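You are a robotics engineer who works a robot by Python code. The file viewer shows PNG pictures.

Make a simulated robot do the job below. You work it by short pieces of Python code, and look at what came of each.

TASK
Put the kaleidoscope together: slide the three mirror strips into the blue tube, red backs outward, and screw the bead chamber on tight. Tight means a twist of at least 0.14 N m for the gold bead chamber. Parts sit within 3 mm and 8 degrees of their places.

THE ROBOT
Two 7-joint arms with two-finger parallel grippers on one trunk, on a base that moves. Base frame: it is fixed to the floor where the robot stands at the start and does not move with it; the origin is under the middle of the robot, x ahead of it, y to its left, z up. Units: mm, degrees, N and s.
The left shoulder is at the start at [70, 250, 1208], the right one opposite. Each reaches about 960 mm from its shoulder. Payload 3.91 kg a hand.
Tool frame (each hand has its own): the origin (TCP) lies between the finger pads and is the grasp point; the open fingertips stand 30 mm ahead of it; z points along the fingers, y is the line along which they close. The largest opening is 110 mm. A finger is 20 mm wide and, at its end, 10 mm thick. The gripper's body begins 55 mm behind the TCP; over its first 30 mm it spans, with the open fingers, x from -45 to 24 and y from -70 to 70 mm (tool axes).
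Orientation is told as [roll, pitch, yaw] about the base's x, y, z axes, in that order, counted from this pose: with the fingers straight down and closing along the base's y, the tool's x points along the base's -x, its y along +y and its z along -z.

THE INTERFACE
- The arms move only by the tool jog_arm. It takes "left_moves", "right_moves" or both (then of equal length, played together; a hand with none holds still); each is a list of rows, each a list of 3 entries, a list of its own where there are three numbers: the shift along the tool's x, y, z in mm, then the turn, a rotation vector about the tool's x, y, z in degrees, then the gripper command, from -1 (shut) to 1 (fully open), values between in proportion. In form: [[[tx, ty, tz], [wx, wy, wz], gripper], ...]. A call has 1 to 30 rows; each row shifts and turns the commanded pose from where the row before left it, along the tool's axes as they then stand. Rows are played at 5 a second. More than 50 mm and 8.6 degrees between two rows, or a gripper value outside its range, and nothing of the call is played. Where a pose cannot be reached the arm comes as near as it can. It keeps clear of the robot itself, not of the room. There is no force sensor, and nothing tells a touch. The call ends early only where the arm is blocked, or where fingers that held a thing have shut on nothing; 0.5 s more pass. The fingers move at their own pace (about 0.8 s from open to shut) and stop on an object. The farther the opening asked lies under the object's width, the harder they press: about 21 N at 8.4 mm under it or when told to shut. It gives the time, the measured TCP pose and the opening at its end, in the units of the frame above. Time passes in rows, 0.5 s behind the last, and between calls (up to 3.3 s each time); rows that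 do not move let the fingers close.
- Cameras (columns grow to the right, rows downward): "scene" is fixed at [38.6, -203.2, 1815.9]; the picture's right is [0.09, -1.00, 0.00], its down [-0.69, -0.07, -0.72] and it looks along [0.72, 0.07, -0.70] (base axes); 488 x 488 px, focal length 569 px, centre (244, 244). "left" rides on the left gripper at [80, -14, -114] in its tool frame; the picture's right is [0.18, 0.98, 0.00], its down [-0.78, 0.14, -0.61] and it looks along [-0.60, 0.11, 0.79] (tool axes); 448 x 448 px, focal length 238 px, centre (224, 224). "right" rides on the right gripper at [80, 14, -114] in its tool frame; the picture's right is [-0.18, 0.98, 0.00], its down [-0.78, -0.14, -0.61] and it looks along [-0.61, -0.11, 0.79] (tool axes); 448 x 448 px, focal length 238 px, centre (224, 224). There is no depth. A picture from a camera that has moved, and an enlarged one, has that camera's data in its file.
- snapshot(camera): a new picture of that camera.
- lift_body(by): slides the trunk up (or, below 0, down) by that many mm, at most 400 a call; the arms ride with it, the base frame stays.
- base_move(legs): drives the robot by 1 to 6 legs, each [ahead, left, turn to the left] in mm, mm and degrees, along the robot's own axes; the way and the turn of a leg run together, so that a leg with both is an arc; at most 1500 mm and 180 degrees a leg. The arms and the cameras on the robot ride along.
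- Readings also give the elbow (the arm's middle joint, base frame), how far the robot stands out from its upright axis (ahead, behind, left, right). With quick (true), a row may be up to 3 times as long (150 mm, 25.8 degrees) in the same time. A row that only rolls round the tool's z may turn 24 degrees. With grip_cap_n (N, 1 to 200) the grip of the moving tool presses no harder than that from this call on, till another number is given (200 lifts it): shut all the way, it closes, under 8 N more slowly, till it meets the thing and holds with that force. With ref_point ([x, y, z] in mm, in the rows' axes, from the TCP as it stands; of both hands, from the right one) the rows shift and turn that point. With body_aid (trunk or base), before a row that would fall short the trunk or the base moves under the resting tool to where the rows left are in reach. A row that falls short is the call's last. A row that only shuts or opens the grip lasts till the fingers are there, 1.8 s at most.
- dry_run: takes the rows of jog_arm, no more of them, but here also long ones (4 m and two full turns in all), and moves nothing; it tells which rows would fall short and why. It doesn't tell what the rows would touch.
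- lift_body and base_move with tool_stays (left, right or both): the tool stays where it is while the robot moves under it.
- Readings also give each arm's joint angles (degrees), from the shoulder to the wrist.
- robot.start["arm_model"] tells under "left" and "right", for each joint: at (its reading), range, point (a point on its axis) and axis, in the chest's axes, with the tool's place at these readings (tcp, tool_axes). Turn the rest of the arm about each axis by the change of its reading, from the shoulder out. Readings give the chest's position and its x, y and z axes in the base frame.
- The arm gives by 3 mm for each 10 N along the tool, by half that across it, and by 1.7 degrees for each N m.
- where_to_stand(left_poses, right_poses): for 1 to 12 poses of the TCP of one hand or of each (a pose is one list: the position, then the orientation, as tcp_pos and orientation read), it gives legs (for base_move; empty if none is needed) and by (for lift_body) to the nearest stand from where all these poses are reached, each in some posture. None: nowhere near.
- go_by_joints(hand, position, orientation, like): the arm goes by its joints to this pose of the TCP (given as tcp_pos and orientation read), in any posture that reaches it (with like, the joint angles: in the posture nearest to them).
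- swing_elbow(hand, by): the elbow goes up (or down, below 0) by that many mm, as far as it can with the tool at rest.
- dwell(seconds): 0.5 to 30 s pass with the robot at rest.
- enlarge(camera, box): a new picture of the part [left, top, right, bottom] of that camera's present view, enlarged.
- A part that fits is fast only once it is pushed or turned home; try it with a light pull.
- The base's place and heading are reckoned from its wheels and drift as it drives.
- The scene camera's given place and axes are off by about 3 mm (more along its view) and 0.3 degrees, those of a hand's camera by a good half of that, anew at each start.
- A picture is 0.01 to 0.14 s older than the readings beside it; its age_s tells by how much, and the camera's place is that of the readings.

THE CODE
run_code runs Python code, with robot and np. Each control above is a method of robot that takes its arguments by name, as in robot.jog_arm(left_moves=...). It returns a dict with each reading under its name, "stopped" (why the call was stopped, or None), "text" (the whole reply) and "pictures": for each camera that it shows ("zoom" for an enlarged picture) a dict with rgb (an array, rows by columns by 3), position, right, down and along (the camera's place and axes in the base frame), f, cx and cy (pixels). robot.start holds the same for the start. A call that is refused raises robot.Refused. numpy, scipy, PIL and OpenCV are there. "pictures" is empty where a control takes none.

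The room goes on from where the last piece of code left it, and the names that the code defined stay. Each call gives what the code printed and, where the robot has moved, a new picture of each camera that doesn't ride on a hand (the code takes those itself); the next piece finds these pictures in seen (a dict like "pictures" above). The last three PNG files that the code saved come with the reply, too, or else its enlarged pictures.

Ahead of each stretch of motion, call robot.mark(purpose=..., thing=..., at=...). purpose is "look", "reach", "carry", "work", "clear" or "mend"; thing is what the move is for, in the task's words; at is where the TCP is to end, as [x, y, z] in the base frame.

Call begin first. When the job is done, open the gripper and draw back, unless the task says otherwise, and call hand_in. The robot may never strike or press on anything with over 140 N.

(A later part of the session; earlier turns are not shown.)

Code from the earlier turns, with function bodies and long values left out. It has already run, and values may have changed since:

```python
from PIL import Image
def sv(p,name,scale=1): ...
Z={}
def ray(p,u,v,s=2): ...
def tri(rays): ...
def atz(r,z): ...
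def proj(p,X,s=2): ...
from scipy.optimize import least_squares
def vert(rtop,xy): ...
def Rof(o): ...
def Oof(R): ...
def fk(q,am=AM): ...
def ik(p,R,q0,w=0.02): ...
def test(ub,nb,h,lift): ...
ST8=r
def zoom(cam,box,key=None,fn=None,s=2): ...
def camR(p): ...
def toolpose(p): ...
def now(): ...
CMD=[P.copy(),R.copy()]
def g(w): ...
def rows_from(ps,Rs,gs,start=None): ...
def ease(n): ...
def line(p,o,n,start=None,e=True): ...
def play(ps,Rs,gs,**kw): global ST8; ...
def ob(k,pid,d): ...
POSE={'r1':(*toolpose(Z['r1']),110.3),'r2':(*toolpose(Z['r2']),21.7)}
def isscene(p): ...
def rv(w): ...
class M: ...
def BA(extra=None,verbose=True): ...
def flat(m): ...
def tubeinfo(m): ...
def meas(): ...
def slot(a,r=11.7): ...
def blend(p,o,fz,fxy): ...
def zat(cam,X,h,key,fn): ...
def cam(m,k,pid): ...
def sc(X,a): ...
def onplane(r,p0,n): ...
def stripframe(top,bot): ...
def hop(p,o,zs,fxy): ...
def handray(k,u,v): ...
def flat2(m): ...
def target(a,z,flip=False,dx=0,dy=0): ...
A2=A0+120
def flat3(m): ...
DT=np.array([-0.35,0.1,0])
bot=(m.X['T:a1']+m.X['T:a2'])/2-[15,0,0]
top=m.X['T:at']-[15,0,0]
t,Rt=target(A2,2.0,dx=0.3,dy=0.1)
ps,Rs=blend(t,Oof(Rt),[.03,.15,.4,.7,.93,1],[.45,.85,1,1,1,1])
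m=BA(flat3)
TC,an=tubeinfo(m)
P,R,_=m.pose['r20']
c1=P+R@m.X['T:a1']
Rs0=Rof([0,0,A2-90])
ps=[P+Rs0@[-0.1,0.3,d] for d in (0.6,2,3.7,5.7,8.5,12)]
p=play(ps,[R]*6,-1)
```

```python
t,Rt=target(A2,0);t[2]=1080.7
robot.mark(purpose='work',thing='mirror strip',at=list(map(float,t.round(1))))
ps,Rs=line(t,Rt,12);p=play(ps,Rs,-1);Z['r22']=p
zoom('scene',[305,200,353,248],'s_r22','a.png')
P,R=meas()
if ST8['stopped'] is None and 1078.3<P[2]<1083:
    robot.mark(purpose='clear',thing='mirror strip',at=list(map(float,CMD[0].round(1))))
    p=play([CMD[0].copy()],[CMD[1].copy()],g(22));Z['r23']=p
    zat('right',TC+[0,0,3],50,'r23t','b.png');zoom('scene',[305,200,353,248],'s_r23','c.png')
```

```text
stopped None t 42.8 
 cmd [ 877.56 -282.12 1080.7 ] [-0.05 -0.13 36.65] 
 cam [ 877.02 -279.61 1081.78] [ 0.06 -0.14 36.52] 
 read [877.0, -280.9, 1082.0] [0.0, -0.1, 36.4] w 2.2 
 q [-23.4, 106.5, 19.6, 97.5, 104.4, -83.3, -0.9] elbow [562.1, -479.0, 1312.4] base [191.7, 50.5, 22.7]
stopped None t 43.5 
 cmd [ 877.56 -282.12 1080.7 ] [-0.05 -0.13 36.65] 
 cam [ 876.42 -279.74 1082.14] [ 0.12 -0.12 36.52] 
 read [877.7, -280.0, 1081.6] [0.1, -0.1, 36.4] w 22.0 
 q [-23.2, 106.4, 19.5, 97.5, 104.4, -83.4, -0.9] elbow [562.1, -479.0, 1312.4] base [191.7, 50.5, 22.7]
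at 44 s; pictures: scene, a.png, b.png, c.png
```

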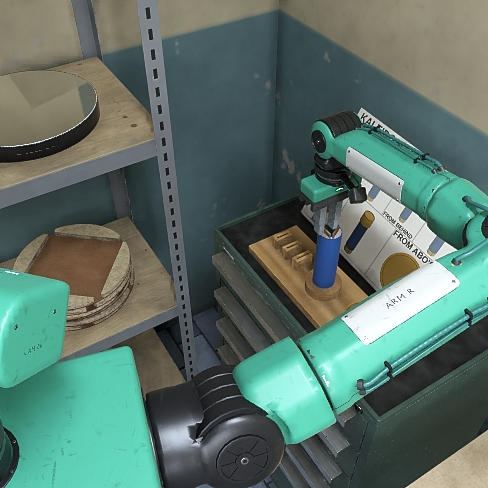

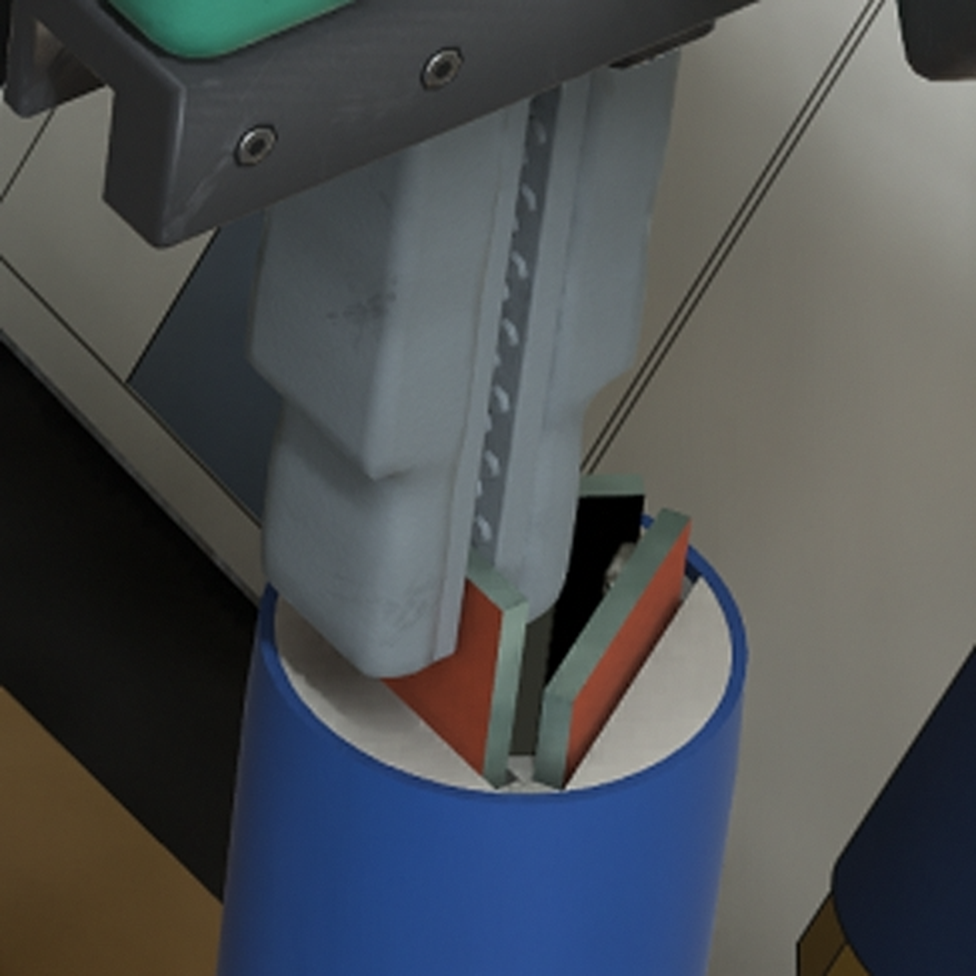

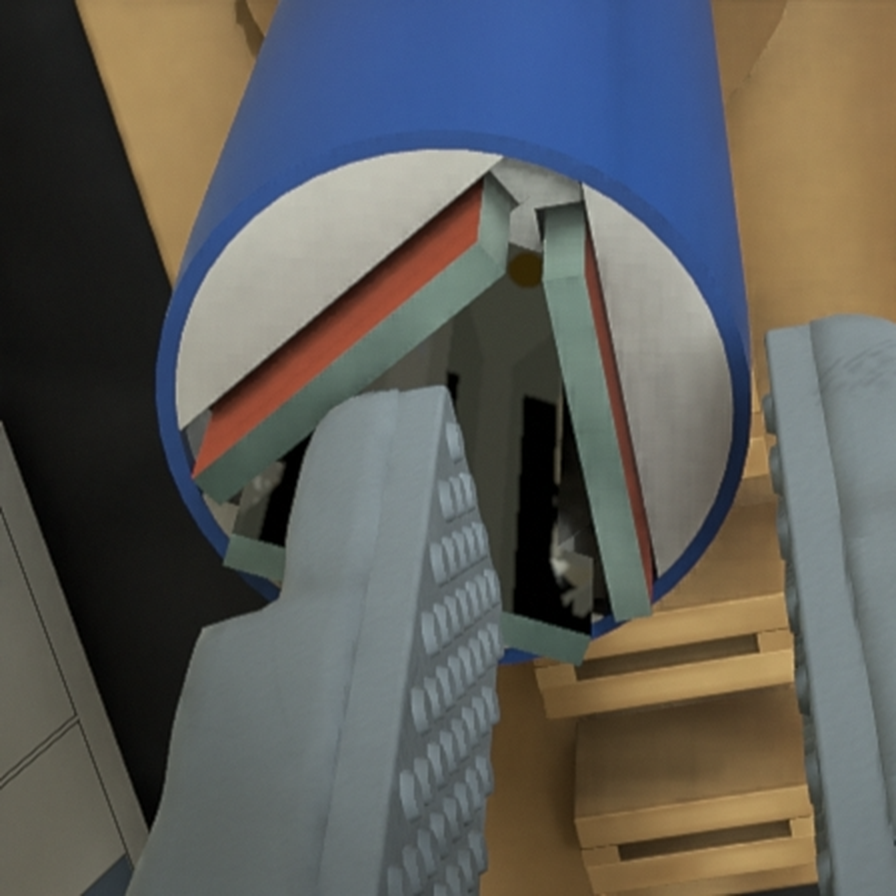

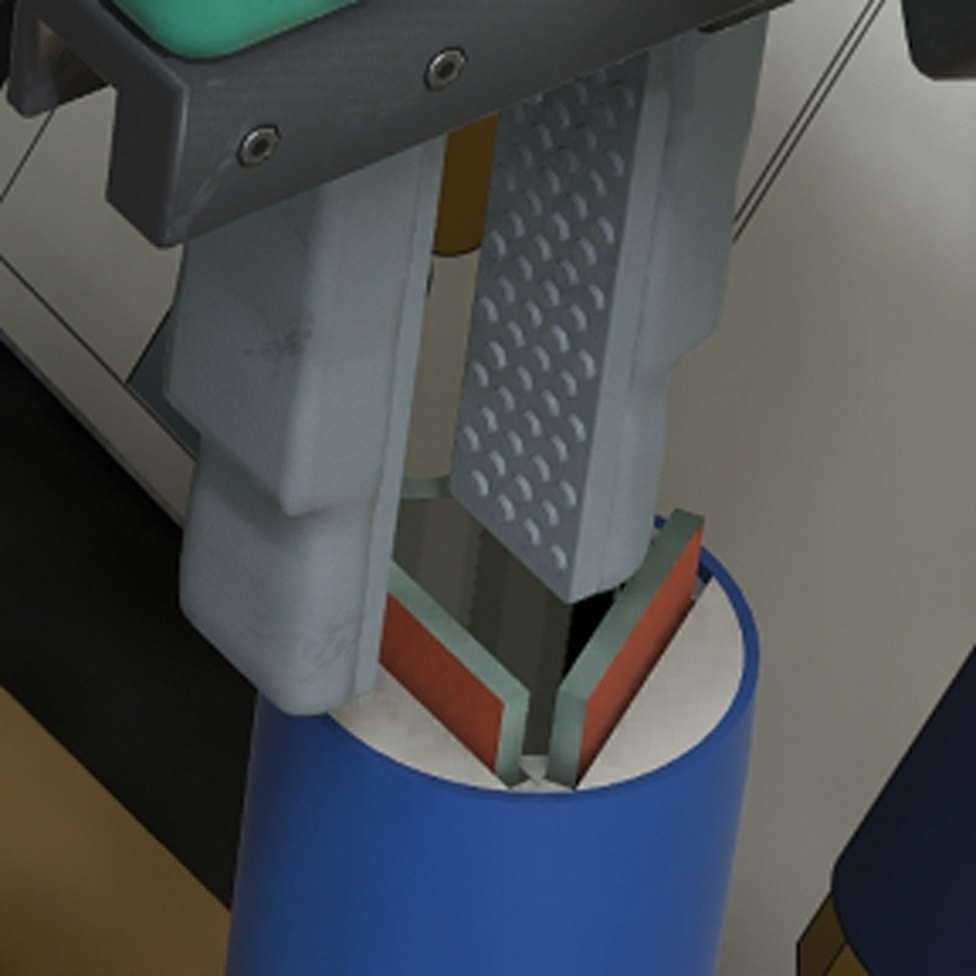

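```python
import cv2
from scipy.ndimage import map_coordinates, gaussian_filter
def circ(c,r,th,R=np.eye(3)): return np.array(c)+r*np.c_[np.cos(th),np.sin(th),0*th]@R.T
def edgepts(p,X,Xo,w=8,thr=4):
    im=gaussian_filter(np.asarray(p['rgb'],float),(0.8,0.8,0));a=proj(p,X,1);t=proj(p,Xo,1)-a;t/=np.linalg.norm(t,axis=1)[:,None];n=np.c_[t[:,1],-t[:,0]]
    s=np.arange(-w,w+.01,.25);Q=a[:,None]+n[:,None]*s[None,:,None]
    V=np.stack([map_coordinates(im[...,c],[Q[...,1]-.5,Q[...,0]-.5],order=3,mode='nearest') for c in range(3)],-1)
    G=np.linalg.norm(np.gradient(V,axis=1),axis=2)*4;i=G.argmax(1);ok=(G.max(1)>thr)&(i>0)&(i<len(s)-1)
    return Q[np.arange(len(a)),i],n,ok
def overlay(p,curves,fn):
    im=cv2.resize(np.asarray(p['rgb']).astype('uint8'),None,fx=2,fy=2,interpolation=cv2.INTER_CUBIC)
    for X in curves:
        for q in proj(p,X): cv2.circle(im,(int(q[0]),int(q[1])),1,(255,0,255),-1)
    Image.fromarray(im).save(fn)
th=np.linspace(0,2*np.pi,720);th2=np.linspace(0,2*np.pi,90)
D=[(cam(m,'r3c','r3'),[(31,400),(215,246),(668,620),(480,784),(100,279),(200,686)],[(445,119),(829,460),(700,212)]),
   (cam(m,'s1','S'),[(251,255),(380,164),(531,285),(405,379)],[(385,491),(232,375)]),
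   (cam(m,'r1b','r1'),[(383,605),(570,806),(673,700),(480,501)],[(731,665),(560,479)])]
def f(x):
    o=[]
    for p,tp,bt in D:
        for z,pts in ((x[2],tp),(x[4],bt)):
            q=proj(p,circ([x[0],x[1],z],x[3],np.linspace(0,2*np.pi,6000)))
            o+=[np.linalg.norm(q-u,axis=1).min() for u in pts]
    return o
s=least_squares(f,[795,-366,910,27,869],diff_step=1e-4);print(s.x,s.fun);CH=s.x
for (p,_,_),fn in zip(D,'abc'): overlay(p,[circ(CH[:3],CH[3],th2),circ([CH[0],CH[1],CH[4]],CH[3],th2),circ(CH[:3],24.5,th2),circ(CH[:3]-[0,0,15],CH[3],th2)],fn+'.png')
```

```text
[ 788.1  -363.86  908.09   28.99  869.4 ] [0.12 1.73 0.76 0.74 0.94 3.64 2.05 3.31 5.38 0.73 1.77 0.89 0.85 1.41 3.12 0.94 1.32 2.54 0.64 1.49 2.11]
at 44 s; pictures: a.png, b.png, c.png
```

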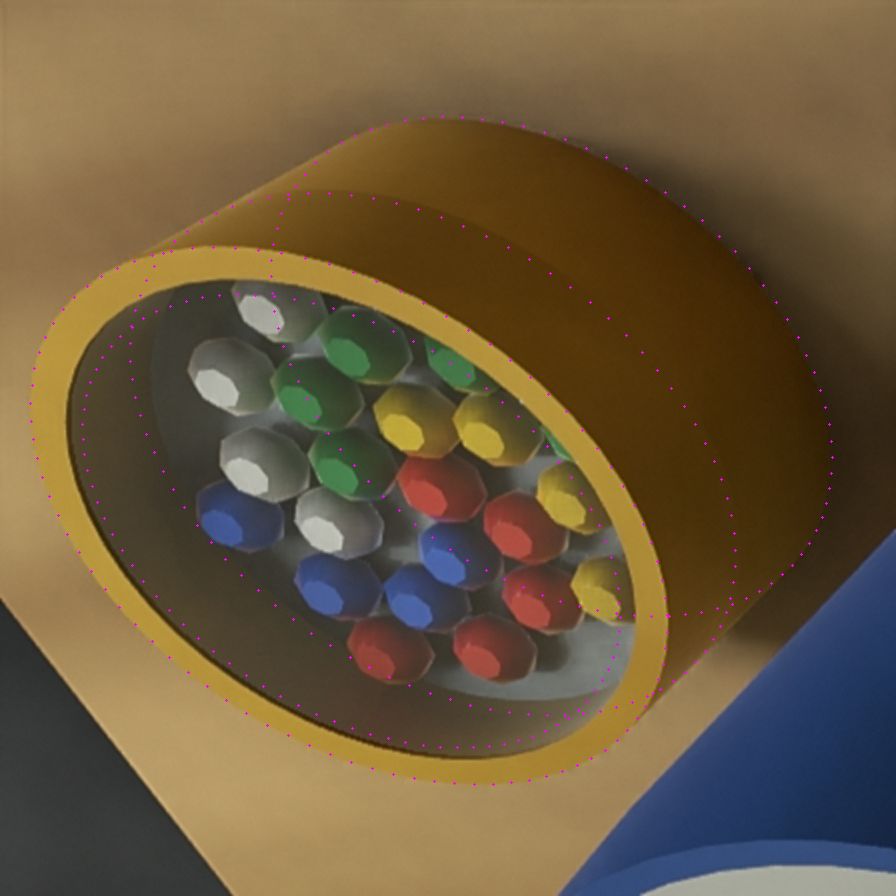

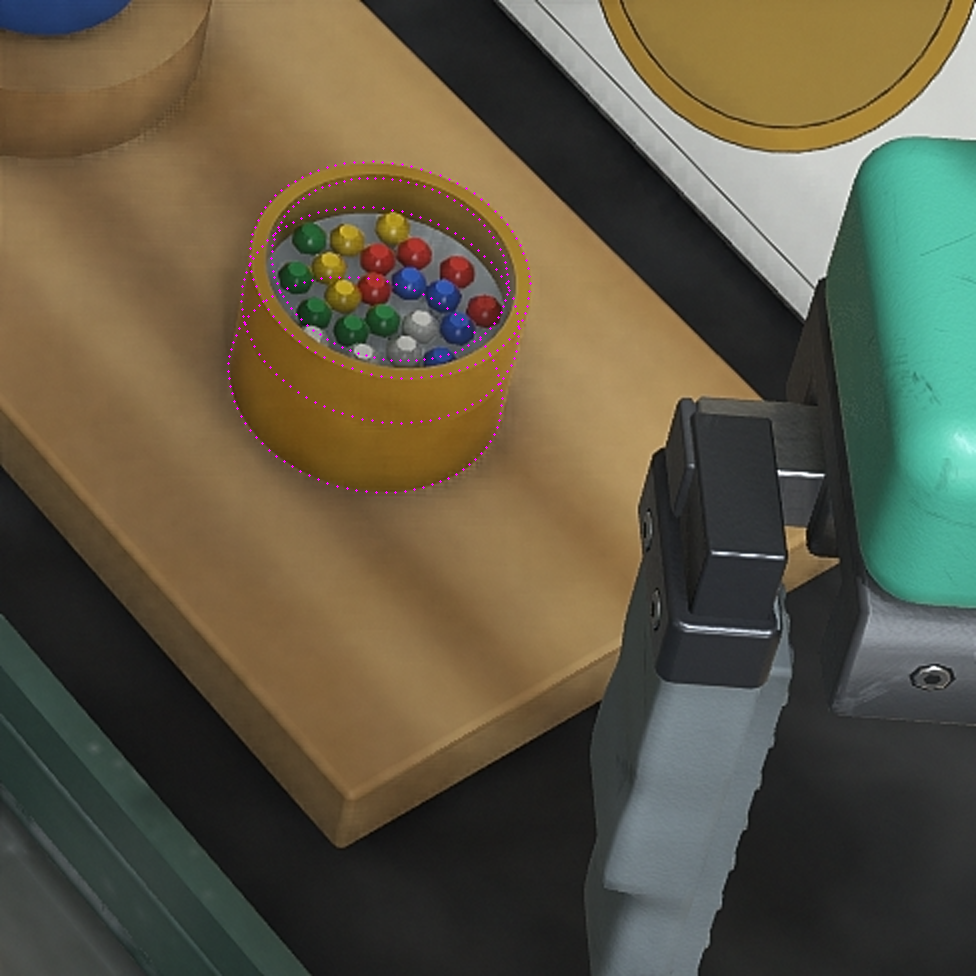

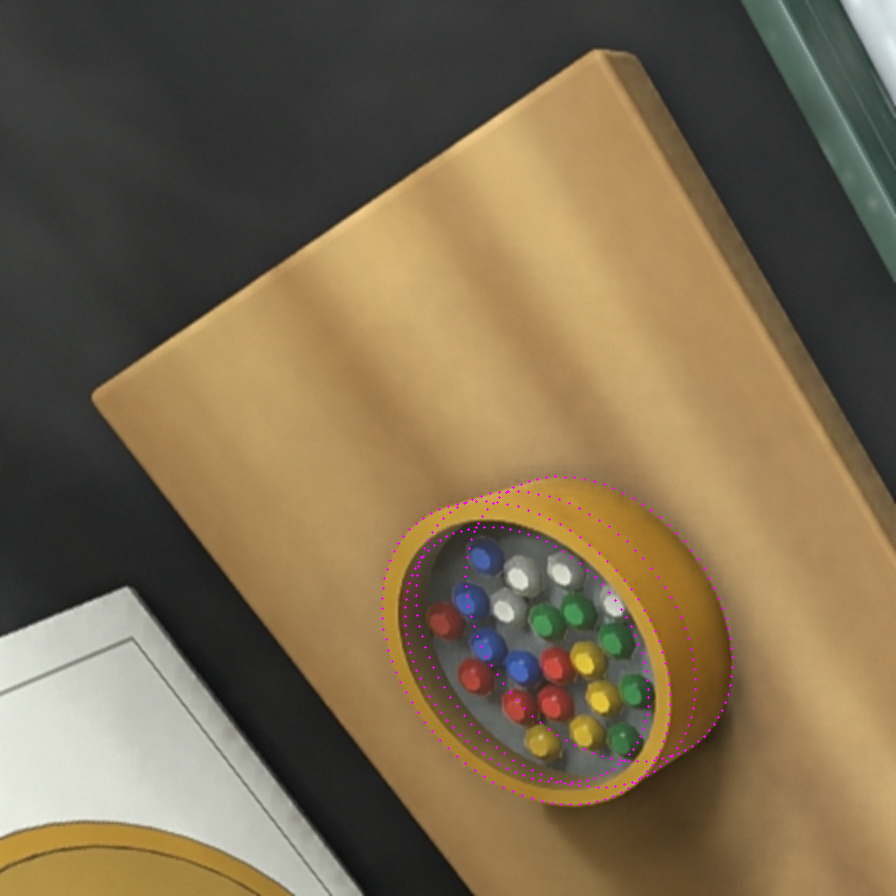

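```python
CMD[0],CMD[1]=meas()
GC=np.array([788.0,-363.0,913.5])
zs=[1088,1092,1089,1077,1055,1026,996,969,947,931,920,915,913.5]
fx=[.02,.12,.32,.56,.78,.92,.98,1,1,1,1,1,1]
ps,Rs=hop(GC,[0,0,55],zs,fx)
gs=[g(w) for w in [22,35,50,65]+[80]*9]
d=robot.dry_run(right_moves=rows_from(ps,Rs,gs))['text'];print(d)
if 'every row' in d:
    robot.mark(purpose='reach',thing='bead chamber',at=list(map(float,GC.round(1))))
    p=play(ps,Rs,gs);Z['r24']=p;POSE['r24']=(*meas(),ST8['right_grip_width']);sv(p,'a.png',2)
    zoom('right',[150,140,300,290],'r24c','b.png')
```

```text
every row is in reach
stopped None t 46.4 
 cmd [ 788.  -363.   913.5] [ 0.  0. 55.] 
 cam [ 789.34 -364.66  911.51] [-0.02  0.07 55.33] 
 read [789.9, -366.1, 911.9] [0.0, 0.1, 55.2] w 80.1 
 q [-29.4, 68.1, 30.9, 106.4, 71.5, -94.8, -27.9] elbow [450.3, -518.5, 1081.6] base [191.7, 50.5, 22.7]
at 46 s; pictures: scene, a.png, b.png
```

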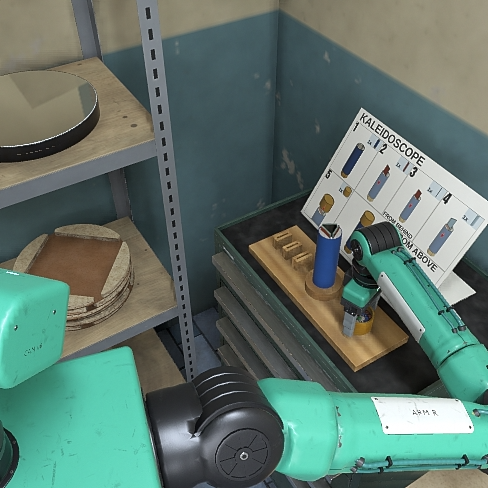

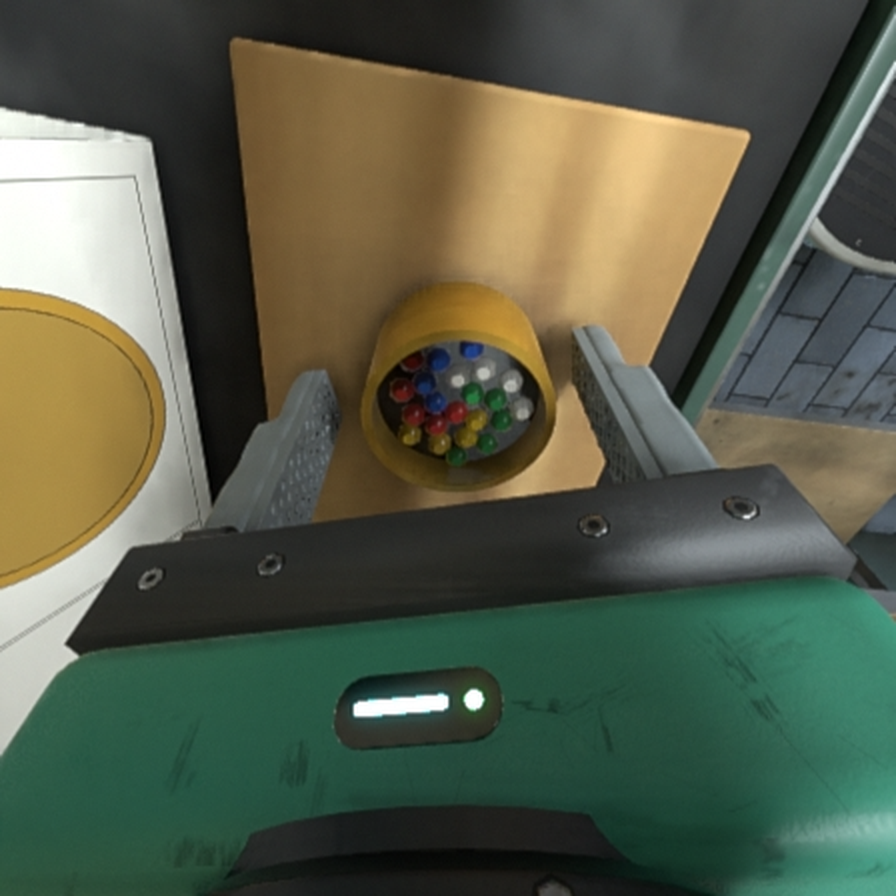

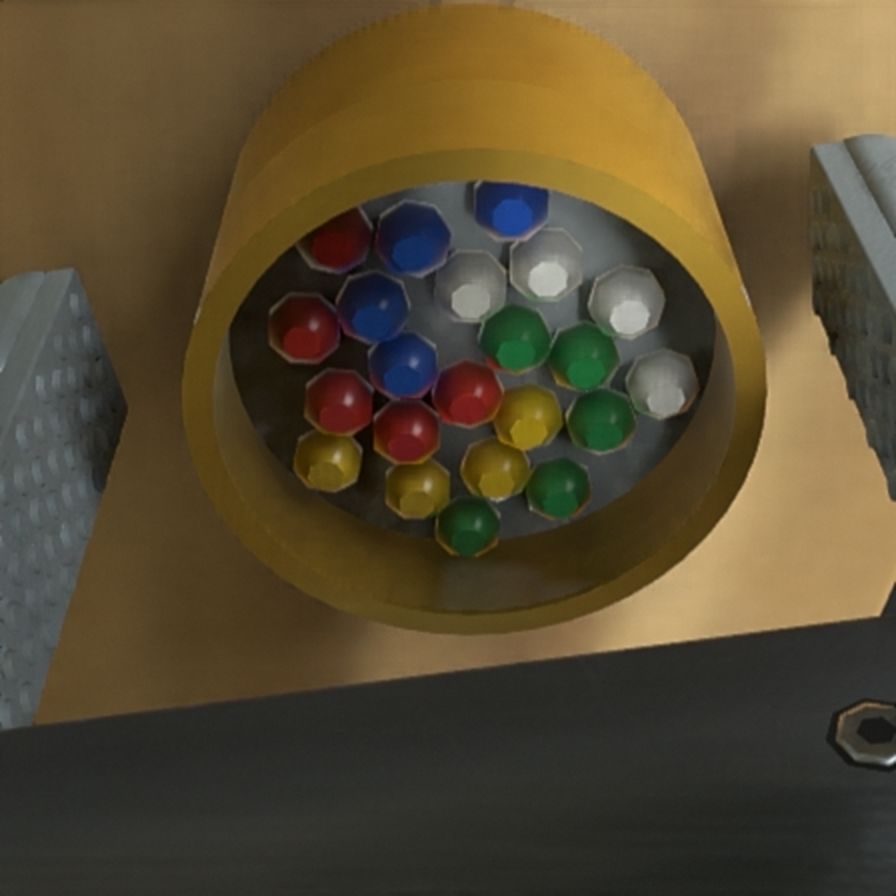

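```python
def handcam(k):
    p=dict(Z[k]);p.update(position=m.pc,right=m.Rc[:,0],down=m.Rc[:,1],along=m.Rc[:,2]);return p
def fitcirc(p,c0,arcs,ws=(8,4,2),Rc=np.eye(3),prior=None,thr=2):
    # arcs: (dz, radius, angles); returns centre
    c=np.array(c0,float)
    for w in ws:
        E=[]
        for dz,r,t in arcs:
            q,n,ok=edgepts(p,circ(c+Rc@[0,0,dz],r,t,Rc),circ(c+Rc@[0,0,dz],r,t+.01,Rc),w,thr);E.append((dz,r,t[ok],q[ok],n[ok]))
        def f(x):
            o=[((proj(p,circ(x+Rc@[0,0,dz],r,t,Rc),1)-q)*n).sum(1) for dz,r,t,q,n in E]
            if prior is not None: o.append((x-prior[0])*prior[1])
            return np.concatenate(o)
        s=least_squares(f,c,loss='cauchy',f_scale=max(.4,w/5));c=s.x
    return c,np.median(np.abs(s.fun)),len(s.fun)
P,R,_=POSE['r24'];c0=R.T@(CH[:3]-P);print(c0)
full=np.linspace(0,2*np.pi,180,endpoint=False)
c,e,n=fitcirc(handcam('r24c'),c0,[(0,29,full)]);print(c,e,n);CT=c
overlay(handcam('r24c'),[circ(c,29,th2),circ(c,26,th2),circ(c+[0,0,39],29,th2)],'a.png')
zoom('scene',[305,200,353,248],'s_r24','b.png');print()
```

```text
[-0.39  2.12  3.61]
[-0.68  2.41  3.92] 0.2368625462199983 177
at 46 s; pictures: a.png, b.png
```

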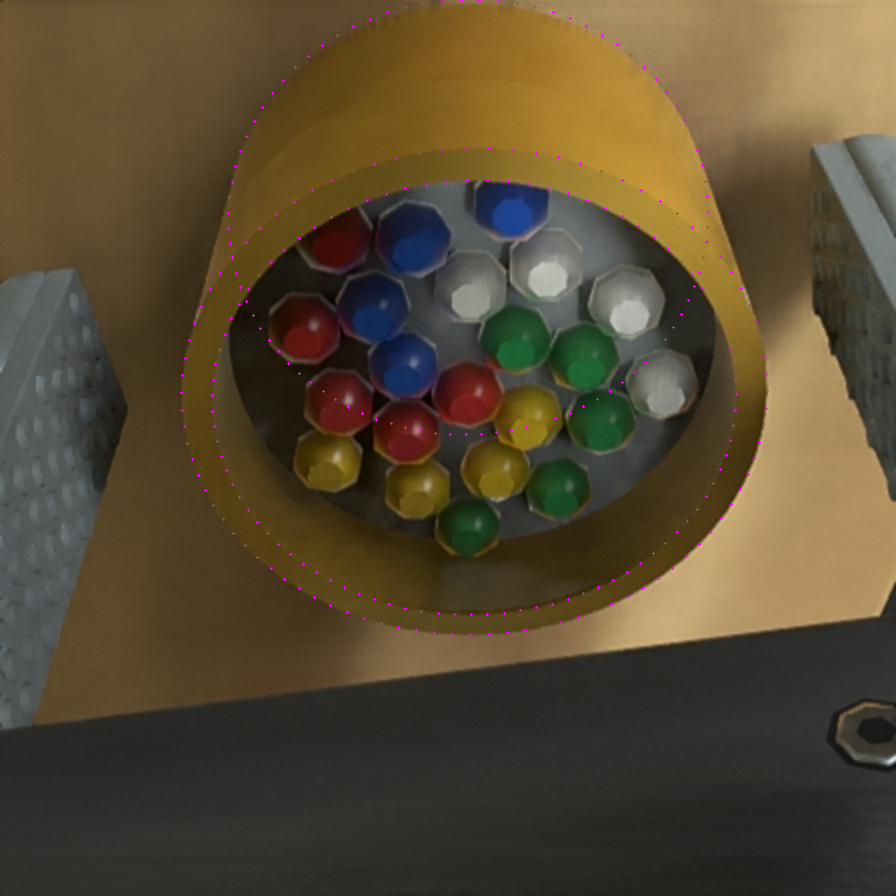

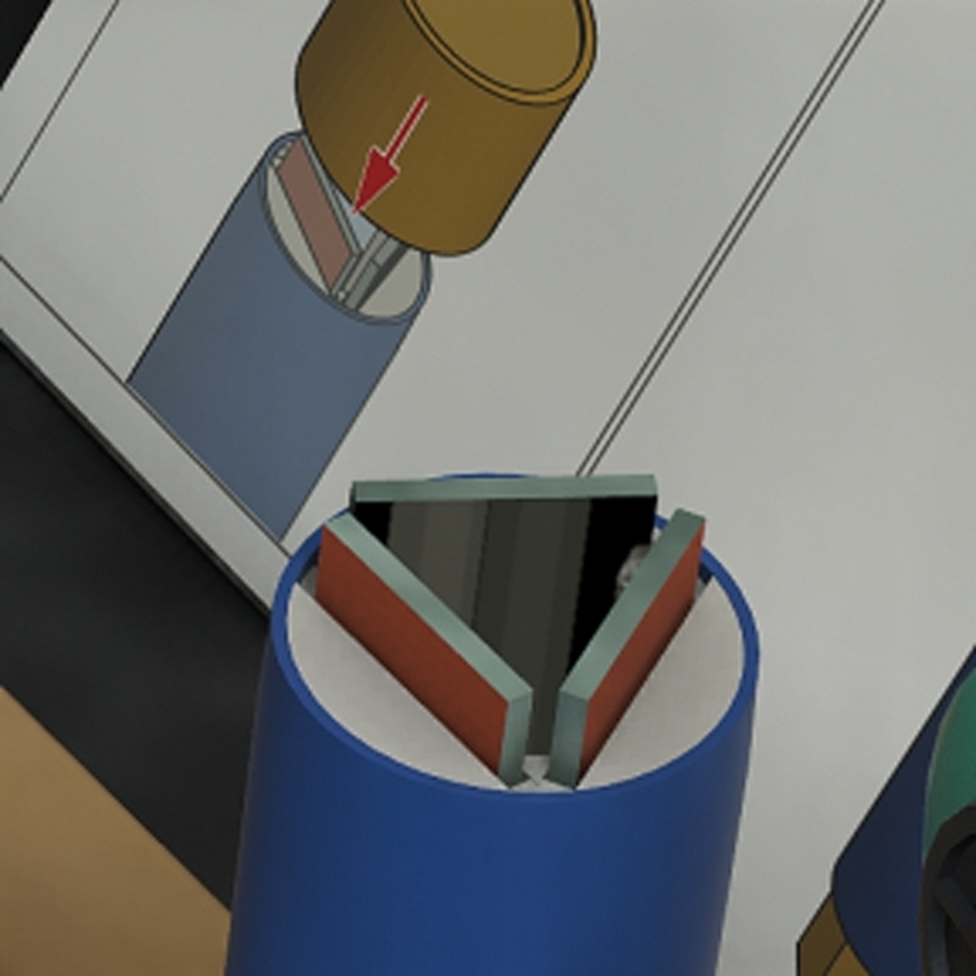

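```python
CMD[0],CMD[1]=P.copy(),R.copy()
t=P+R@[-0.6,2.1,0]
robot.mark(purpose='reach',thing='bead chamber',at=list(map(float,t.round(1))))
p=play([t,t],[R,R],[g(72),-1],grip_cap_n=8);Z['r25']=p
zoom('right',[150,135,300,285],'r25c')
c,e,n=fitcirc(handcam('r25c'),[0,0,3.9],[(0,29,full)]);print(c,e,n);CT=c
overlay(handcam('r25c'),[circ(c,29,th2),circ(c,26,th2),circ(c+[0,0,38],29,th2)],'a.png')
```

```text
stopped None t 48.6 
 cmd [ 788.24 -363.69  911.7 ] [-0.01  0.09 55.26] 
 cam [ 786.5  -363.2   912.22] [ 0.14 -0.04 55.34] 
 read [787.4, -365.6, 912.2] [0.1, 0.0, 55.3] w 59.6 
 q [-29.5, 67.9, 31.2, 106.8, 71.6, -95.2, -27.8] elbow [444.1, -518.3, 1081.2] base [191.7, 50.5, 22.7]
[-0.58  0.18  4.72] 0.22327612993573925 174
at 49 s; pictures: scene, a.png
```

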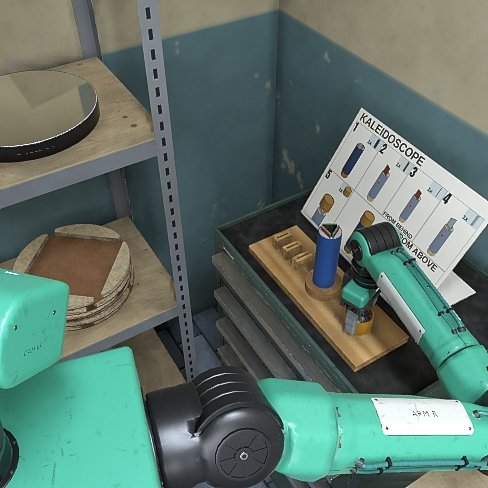

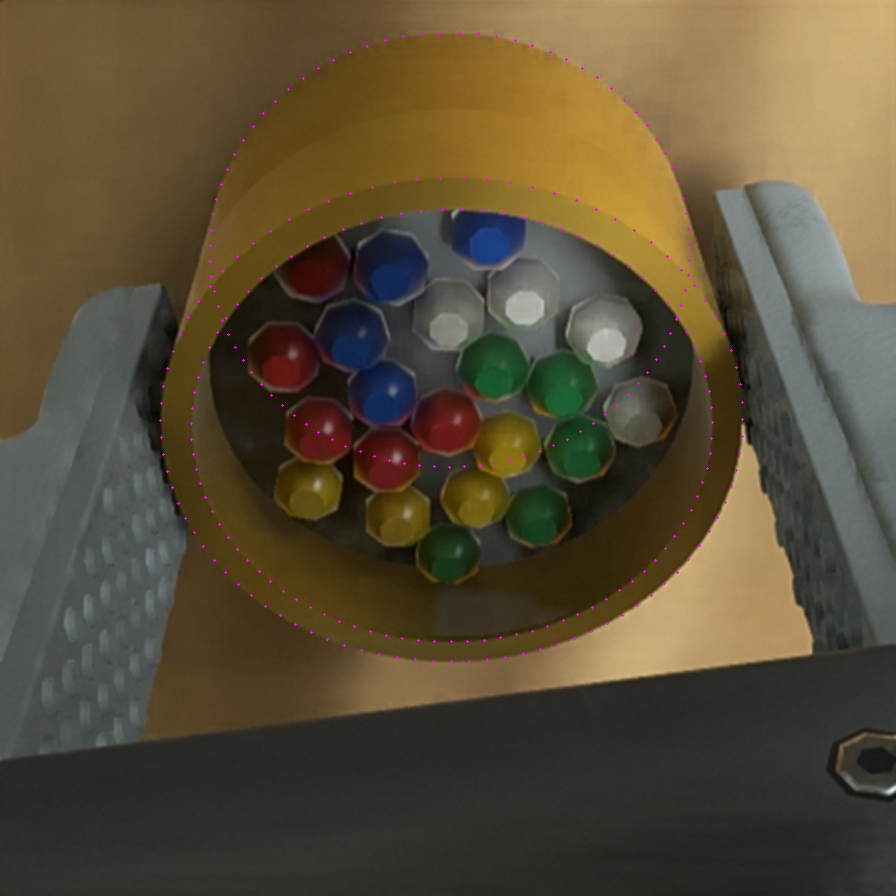

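```python
CMD[0],CMD[1]=meas()
DT=np.array([-0.2,0.2,0])
t=TC+DT;t[2]=1098
zs=[917,929,949,975,1003,1031,1057,1079,1095,1104,1108,1109,1109,1108,1106,1103.5,1101,1099,1098.2,1098]
fx=[0,0,0,0,0,0,.01,.04,.1,.2,.33,.48,.63,.76,.87,.94,.98,1,1,1]
fr=np.cumsum([0,3,6]+[8.4]*14+[7,4.4,2]);fr=fr/fr[-1]
ps,_=hop(t,[0,0,195],zs,fx);_,Rs=hop(t,[0,0,195],zs,fr)
d=robot.dry_run(right_moves=rows_from(ps,Rs,[-1]*20))['text'];print(d)
if 'every row' in d:
    robot.mark(purpose='carry',thing='bead chamber',at=list(map(float,t.round(1))))
    p=play(ps,Rs,-1);Z['r26']=p;POSE['r26']=(*meas(),ST8['right_grip_width']);sv(p,'a.png',2)
    zoom('right',[140,110,310,280],'r26c');zoom('scene',[298,185,366,253],'s_r26','c.png')
    c,e,n=fitcirc(handcam('r26c'),CT,[(0,29,full)]);print(c,e,n)
    overlay(handcam('r26c'),[circ(c,29,th2),circ(c,26,th2),circ(c+[0,0,38],29,th2)],'b.png')
```

```text
every row is in reach
stopped None t 53.0 
 cmd [ 884.18 -291.79 1098.  ] [   0.    0. -165.] 
 cam [ 883.21 -291.39 1096.7 ] [  -0.01   -0.   -164.97] 
 read [884.3, -290.4, 1096.9] [-0.1, 0.1, -165.0] w 59.6 
 q [-35.6, 101.2, 39.3, 95.1, 99.2, -92.0, -160.1] elbow [562.4, -486.3, 1273.4] base [191.7, 50.5, 22.7]
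[-0.48  0.2   4.39] 0.1789664466435012 173
at 53 s; pictures: scene, a.png, c.png, b.png
```

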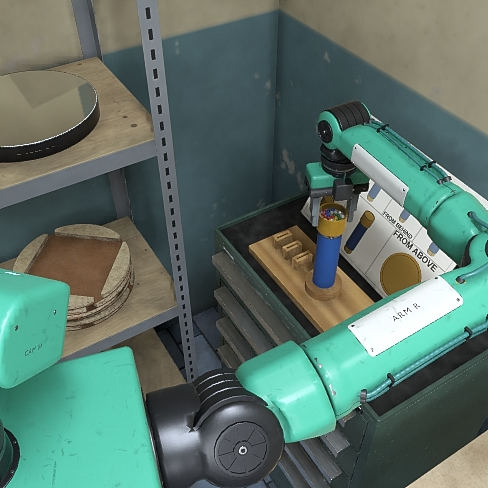

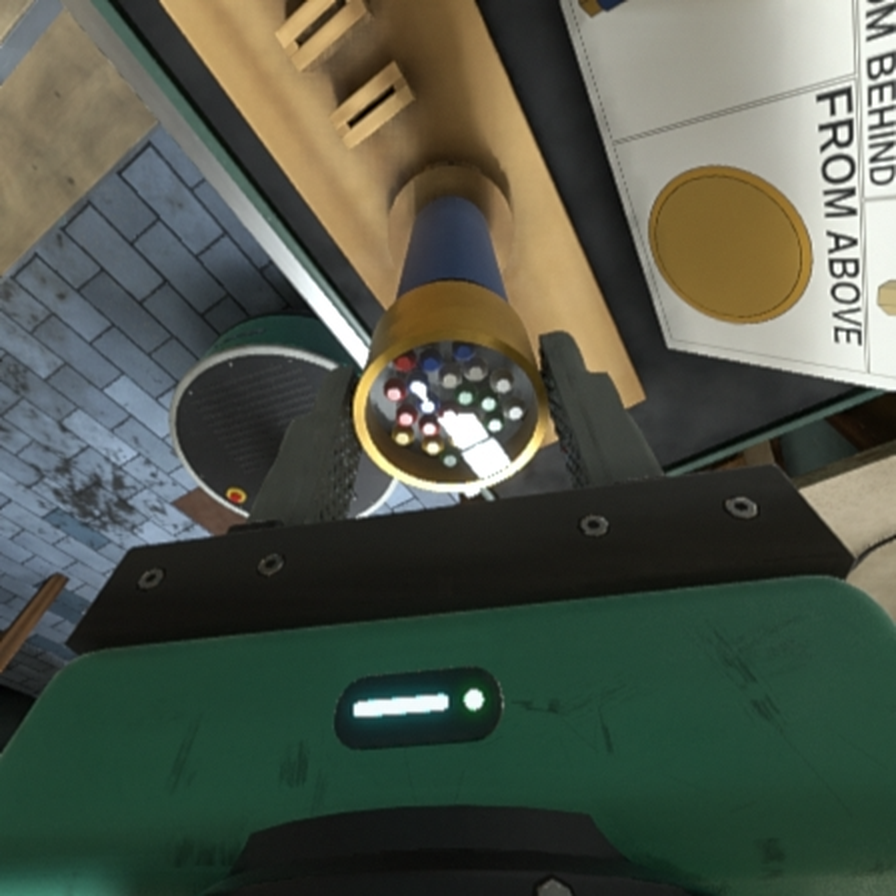

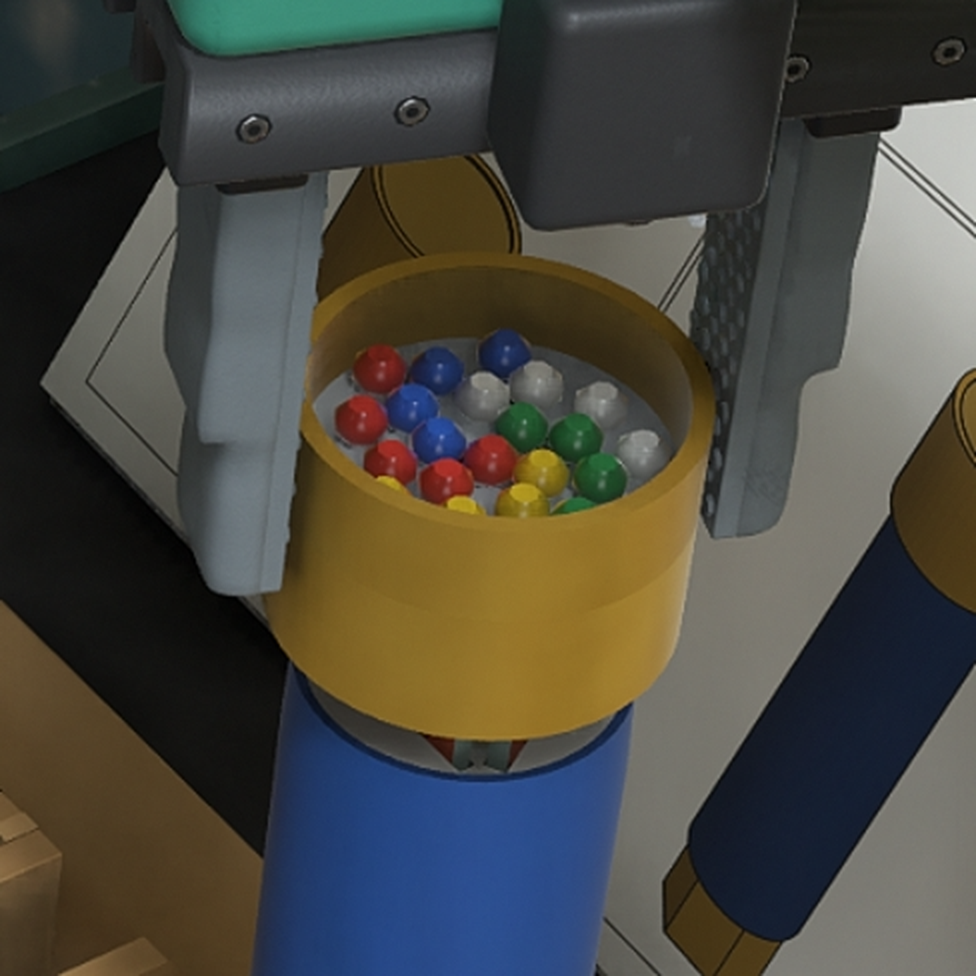

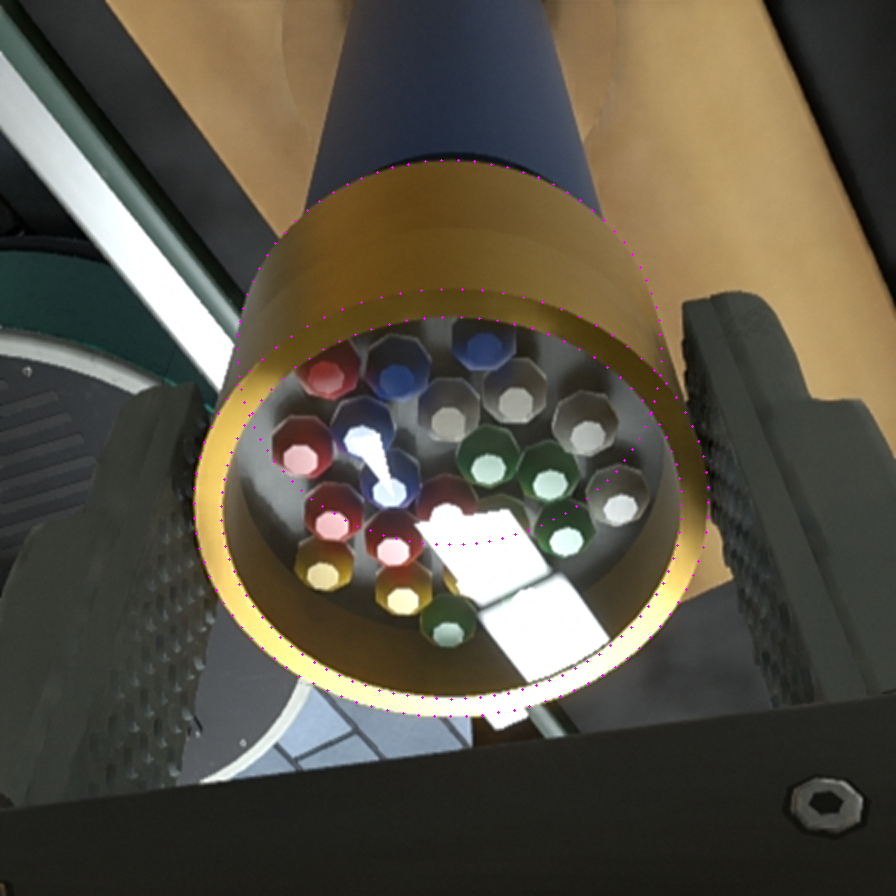

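```python
CT=c
P,R,_=POSE['r26'];cw=P+R@CT;print('by reading',cw-TC-DT)
cs=cam(m,'s_r26','S')
near=np.radians(np.linspace(110,245,60));rim=np.radians(np.r_[np.linspace(-65,70,60),np.linspace(120,250,60)])
c2,e,n=fitcirc(cs,cw,[(0,29,rim),(0,26,rim),(-38,29,near)],prior=(cw,np.array([0,0,10.])),ws=(5,3,2));print('by scene',c2-TC-DT,e,n)
t2,e,n=fitcirc(cam(m,'s_r24','S'),TC+DT,[(0,22.5,np.radians(np.linspace(85,280,80)))],prior=(TC,np.array([0,0,100.])),ws=(3,2));print('tube by scene',t2-TC-DT,e,n)
t3,e,n=fitcirc(cam(m,'tube','S'),TC,[(0,22.5,np.radians(np.linspace(85,280,80)))],prior=(TC,np.array([0,0,100.])),ws=(3,2));print('tube at start',t3-TC,e,n)
overlay(cs,[circ(c2,29,th2),circ(c2-[0,0,38],29,th2),circ(TC+DT,24,th2)],'a.png')
hc=handcam('r26c');tw=R.T@(TC+DT-P);print(tw)
overlay(hc,[circ(tw,24,np.linspace(-1.5,1.5,30)),circ(tw+R.T@[0,0,-40],24,np.linspace(-1.7,1.7,30))],'b.png')
```

```text
by reading [-0.84  0.58 52.73]
by scene [-3.49  0.71 53.82] 0.24070275261002178 284
tube by scene [ 0.02  0.02 -0.  ] 0.033964721385021754 83
tube at start [-0.08 -0.02 -0.  ] 0.12504539645318827 82
[ 0.13  1.03 57.11]
at 53 s; pictures: a.png, b.png
```

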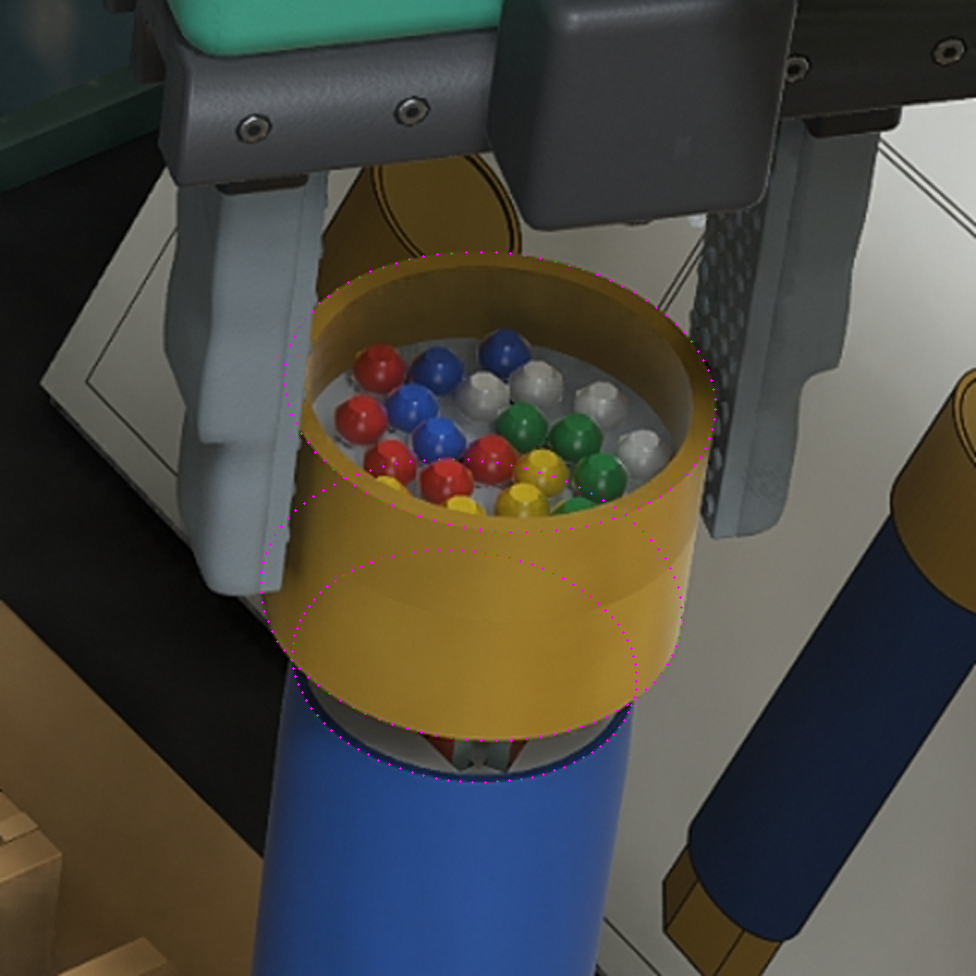

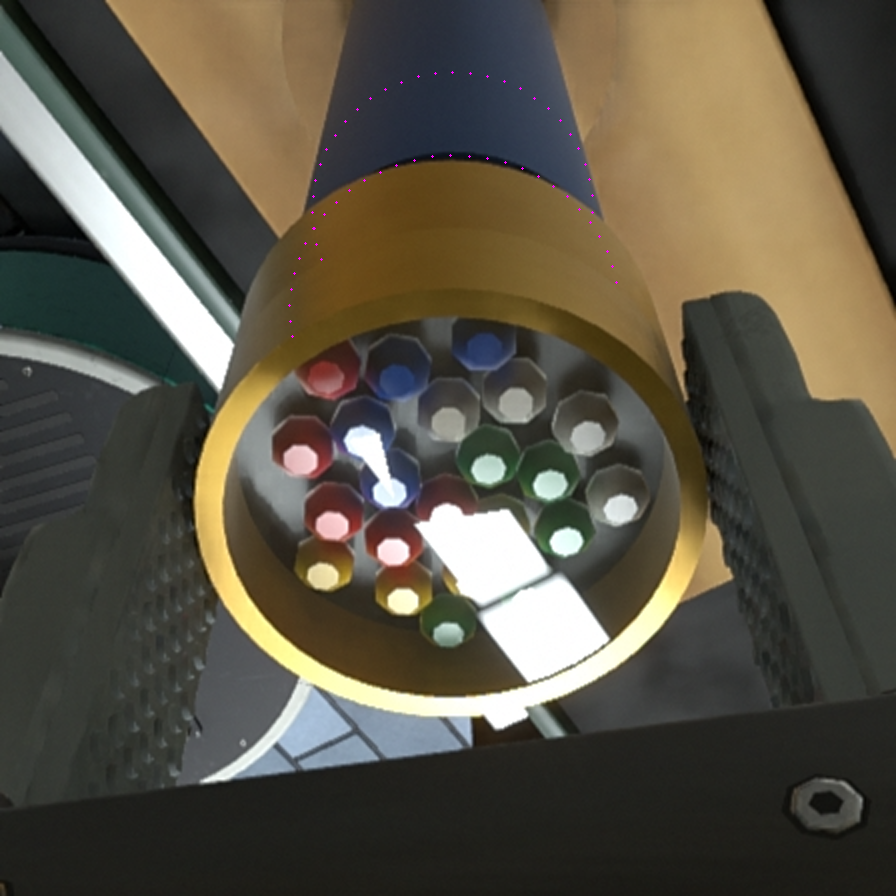

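```python
CMD[0],CMD[1]=P.copy(),R.copy()
t=P+[1.3,-0.4,-20]
robot.mark(purpose='carry',thing='bead chamber',at=list(map(float,t.round(1))))
ps,Rs=blend(t,[0,0,-165],[.12,.33,.52,.66,.78,.9,1],[.5,.9,1,1,1,1,1]);p=play(ps,Rs,-1)
def polar(k,c,dz=10.5):
    p=handcam(k);rr=np.linspace(3,19,17);tt=np.radians(np.arange(0,360,.25))
    X=c+np.stack([rr[:,None]*np.cos(tt),rr[:,None]*np.sin(tt),dz+0*rr[:,None]*tt],-1);q=proj(p,X,1)-.5
    im=gaussian_filter(np.asarray(p['rgb'],float),(1,1,0));V=np.stack([map_coordinates(im[...,i],[q[...,1],q[...,0]],order=1) for i in range(3)],-1)
    V=V/(V.sum(-1,keepdims=True)+10);V=V-V.mean(-1,keepdims=True);return (V-V.mean(1,keepdims=True))*np.sqrt(rr)[:,None,None]
REF=polar('r25c',np.array([-0.58,0.18,4.72]))
def spin(k,c):
    A=polar(k,c);cc=np.fft.ifft((np.fft.fft(A,axis=1)*np.conj(np.fft.fft(REF,axis=1))).sum((0,2))).real
    a=cc.argmax()*.25;return (a+180)%360-180,cc.max()/np.sqrt((A**2).sum()*(REF**2).sum())
def look(i):
    global CT
    k='r%dc'%i;zoom('right',[140,110,310,280],k);zoom('scene',[298,190,366,258],'s_r%d'%i,'c.png');Z['r%d'%i]=now()[2]
    P,R=meas();PS[i]=(P,R)
    c,e,n=fitcirc(handcam(k),CT,[(0,29,full)]);CT=c;print('in hand',c,round(e,2),'spin',spin(k,c))
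    overlay(handcam(k),[circ(c,29,th2),circ(c+[0,0,38],29,th2)],'b.png')
    cw=P+R@c;print('top by reading',cw-TC-DT)
    c2,e,n=fitcirc(cam(m,'s_r%d'%i,'S'),cw,[(0,29,rim),(0,26,rim),(-38,29,near)],prior=(TC+DT,np.array([100,0,0.])),ws=(9,5,3,2));print('top by scene (on axis)',c2-TC-DT,round(e,2),n)
PS={};print(spin('r26c',CT));look(27)
```

```text
stopped None t 55.1 
 cmd [ 885.05 -291.3  1076.8 ] [   0.    0. -165.] 
 cam [ 885.45 -293.64 1076.33] [  -0.06   -0.01 -165.01] 
 read [886.8, -292.3, 1077.3] [-0.1, 0.0, -165.1] w 59.6 
 q [-37.1, 101.1, 38.1, 95.2, 98.7, -89.5, -160.2] elbow [564.4, -485.6, 1266.9] base [191.7, 50.5, 22.7]
(np.float64(0.0), np.float64(0.6917953310692561))
in hand [-0.42  0.21  4.33] 0.22 spin (np.float64(0.25), np.float64(0.6943655101983625))
top by reading [ 1.59 -1.48 32.8 ]
top by scene (on axis) [-26.69   2.49  57.79] 0.55 171
at 55 s; pictures: scene, c.png, b.png
```

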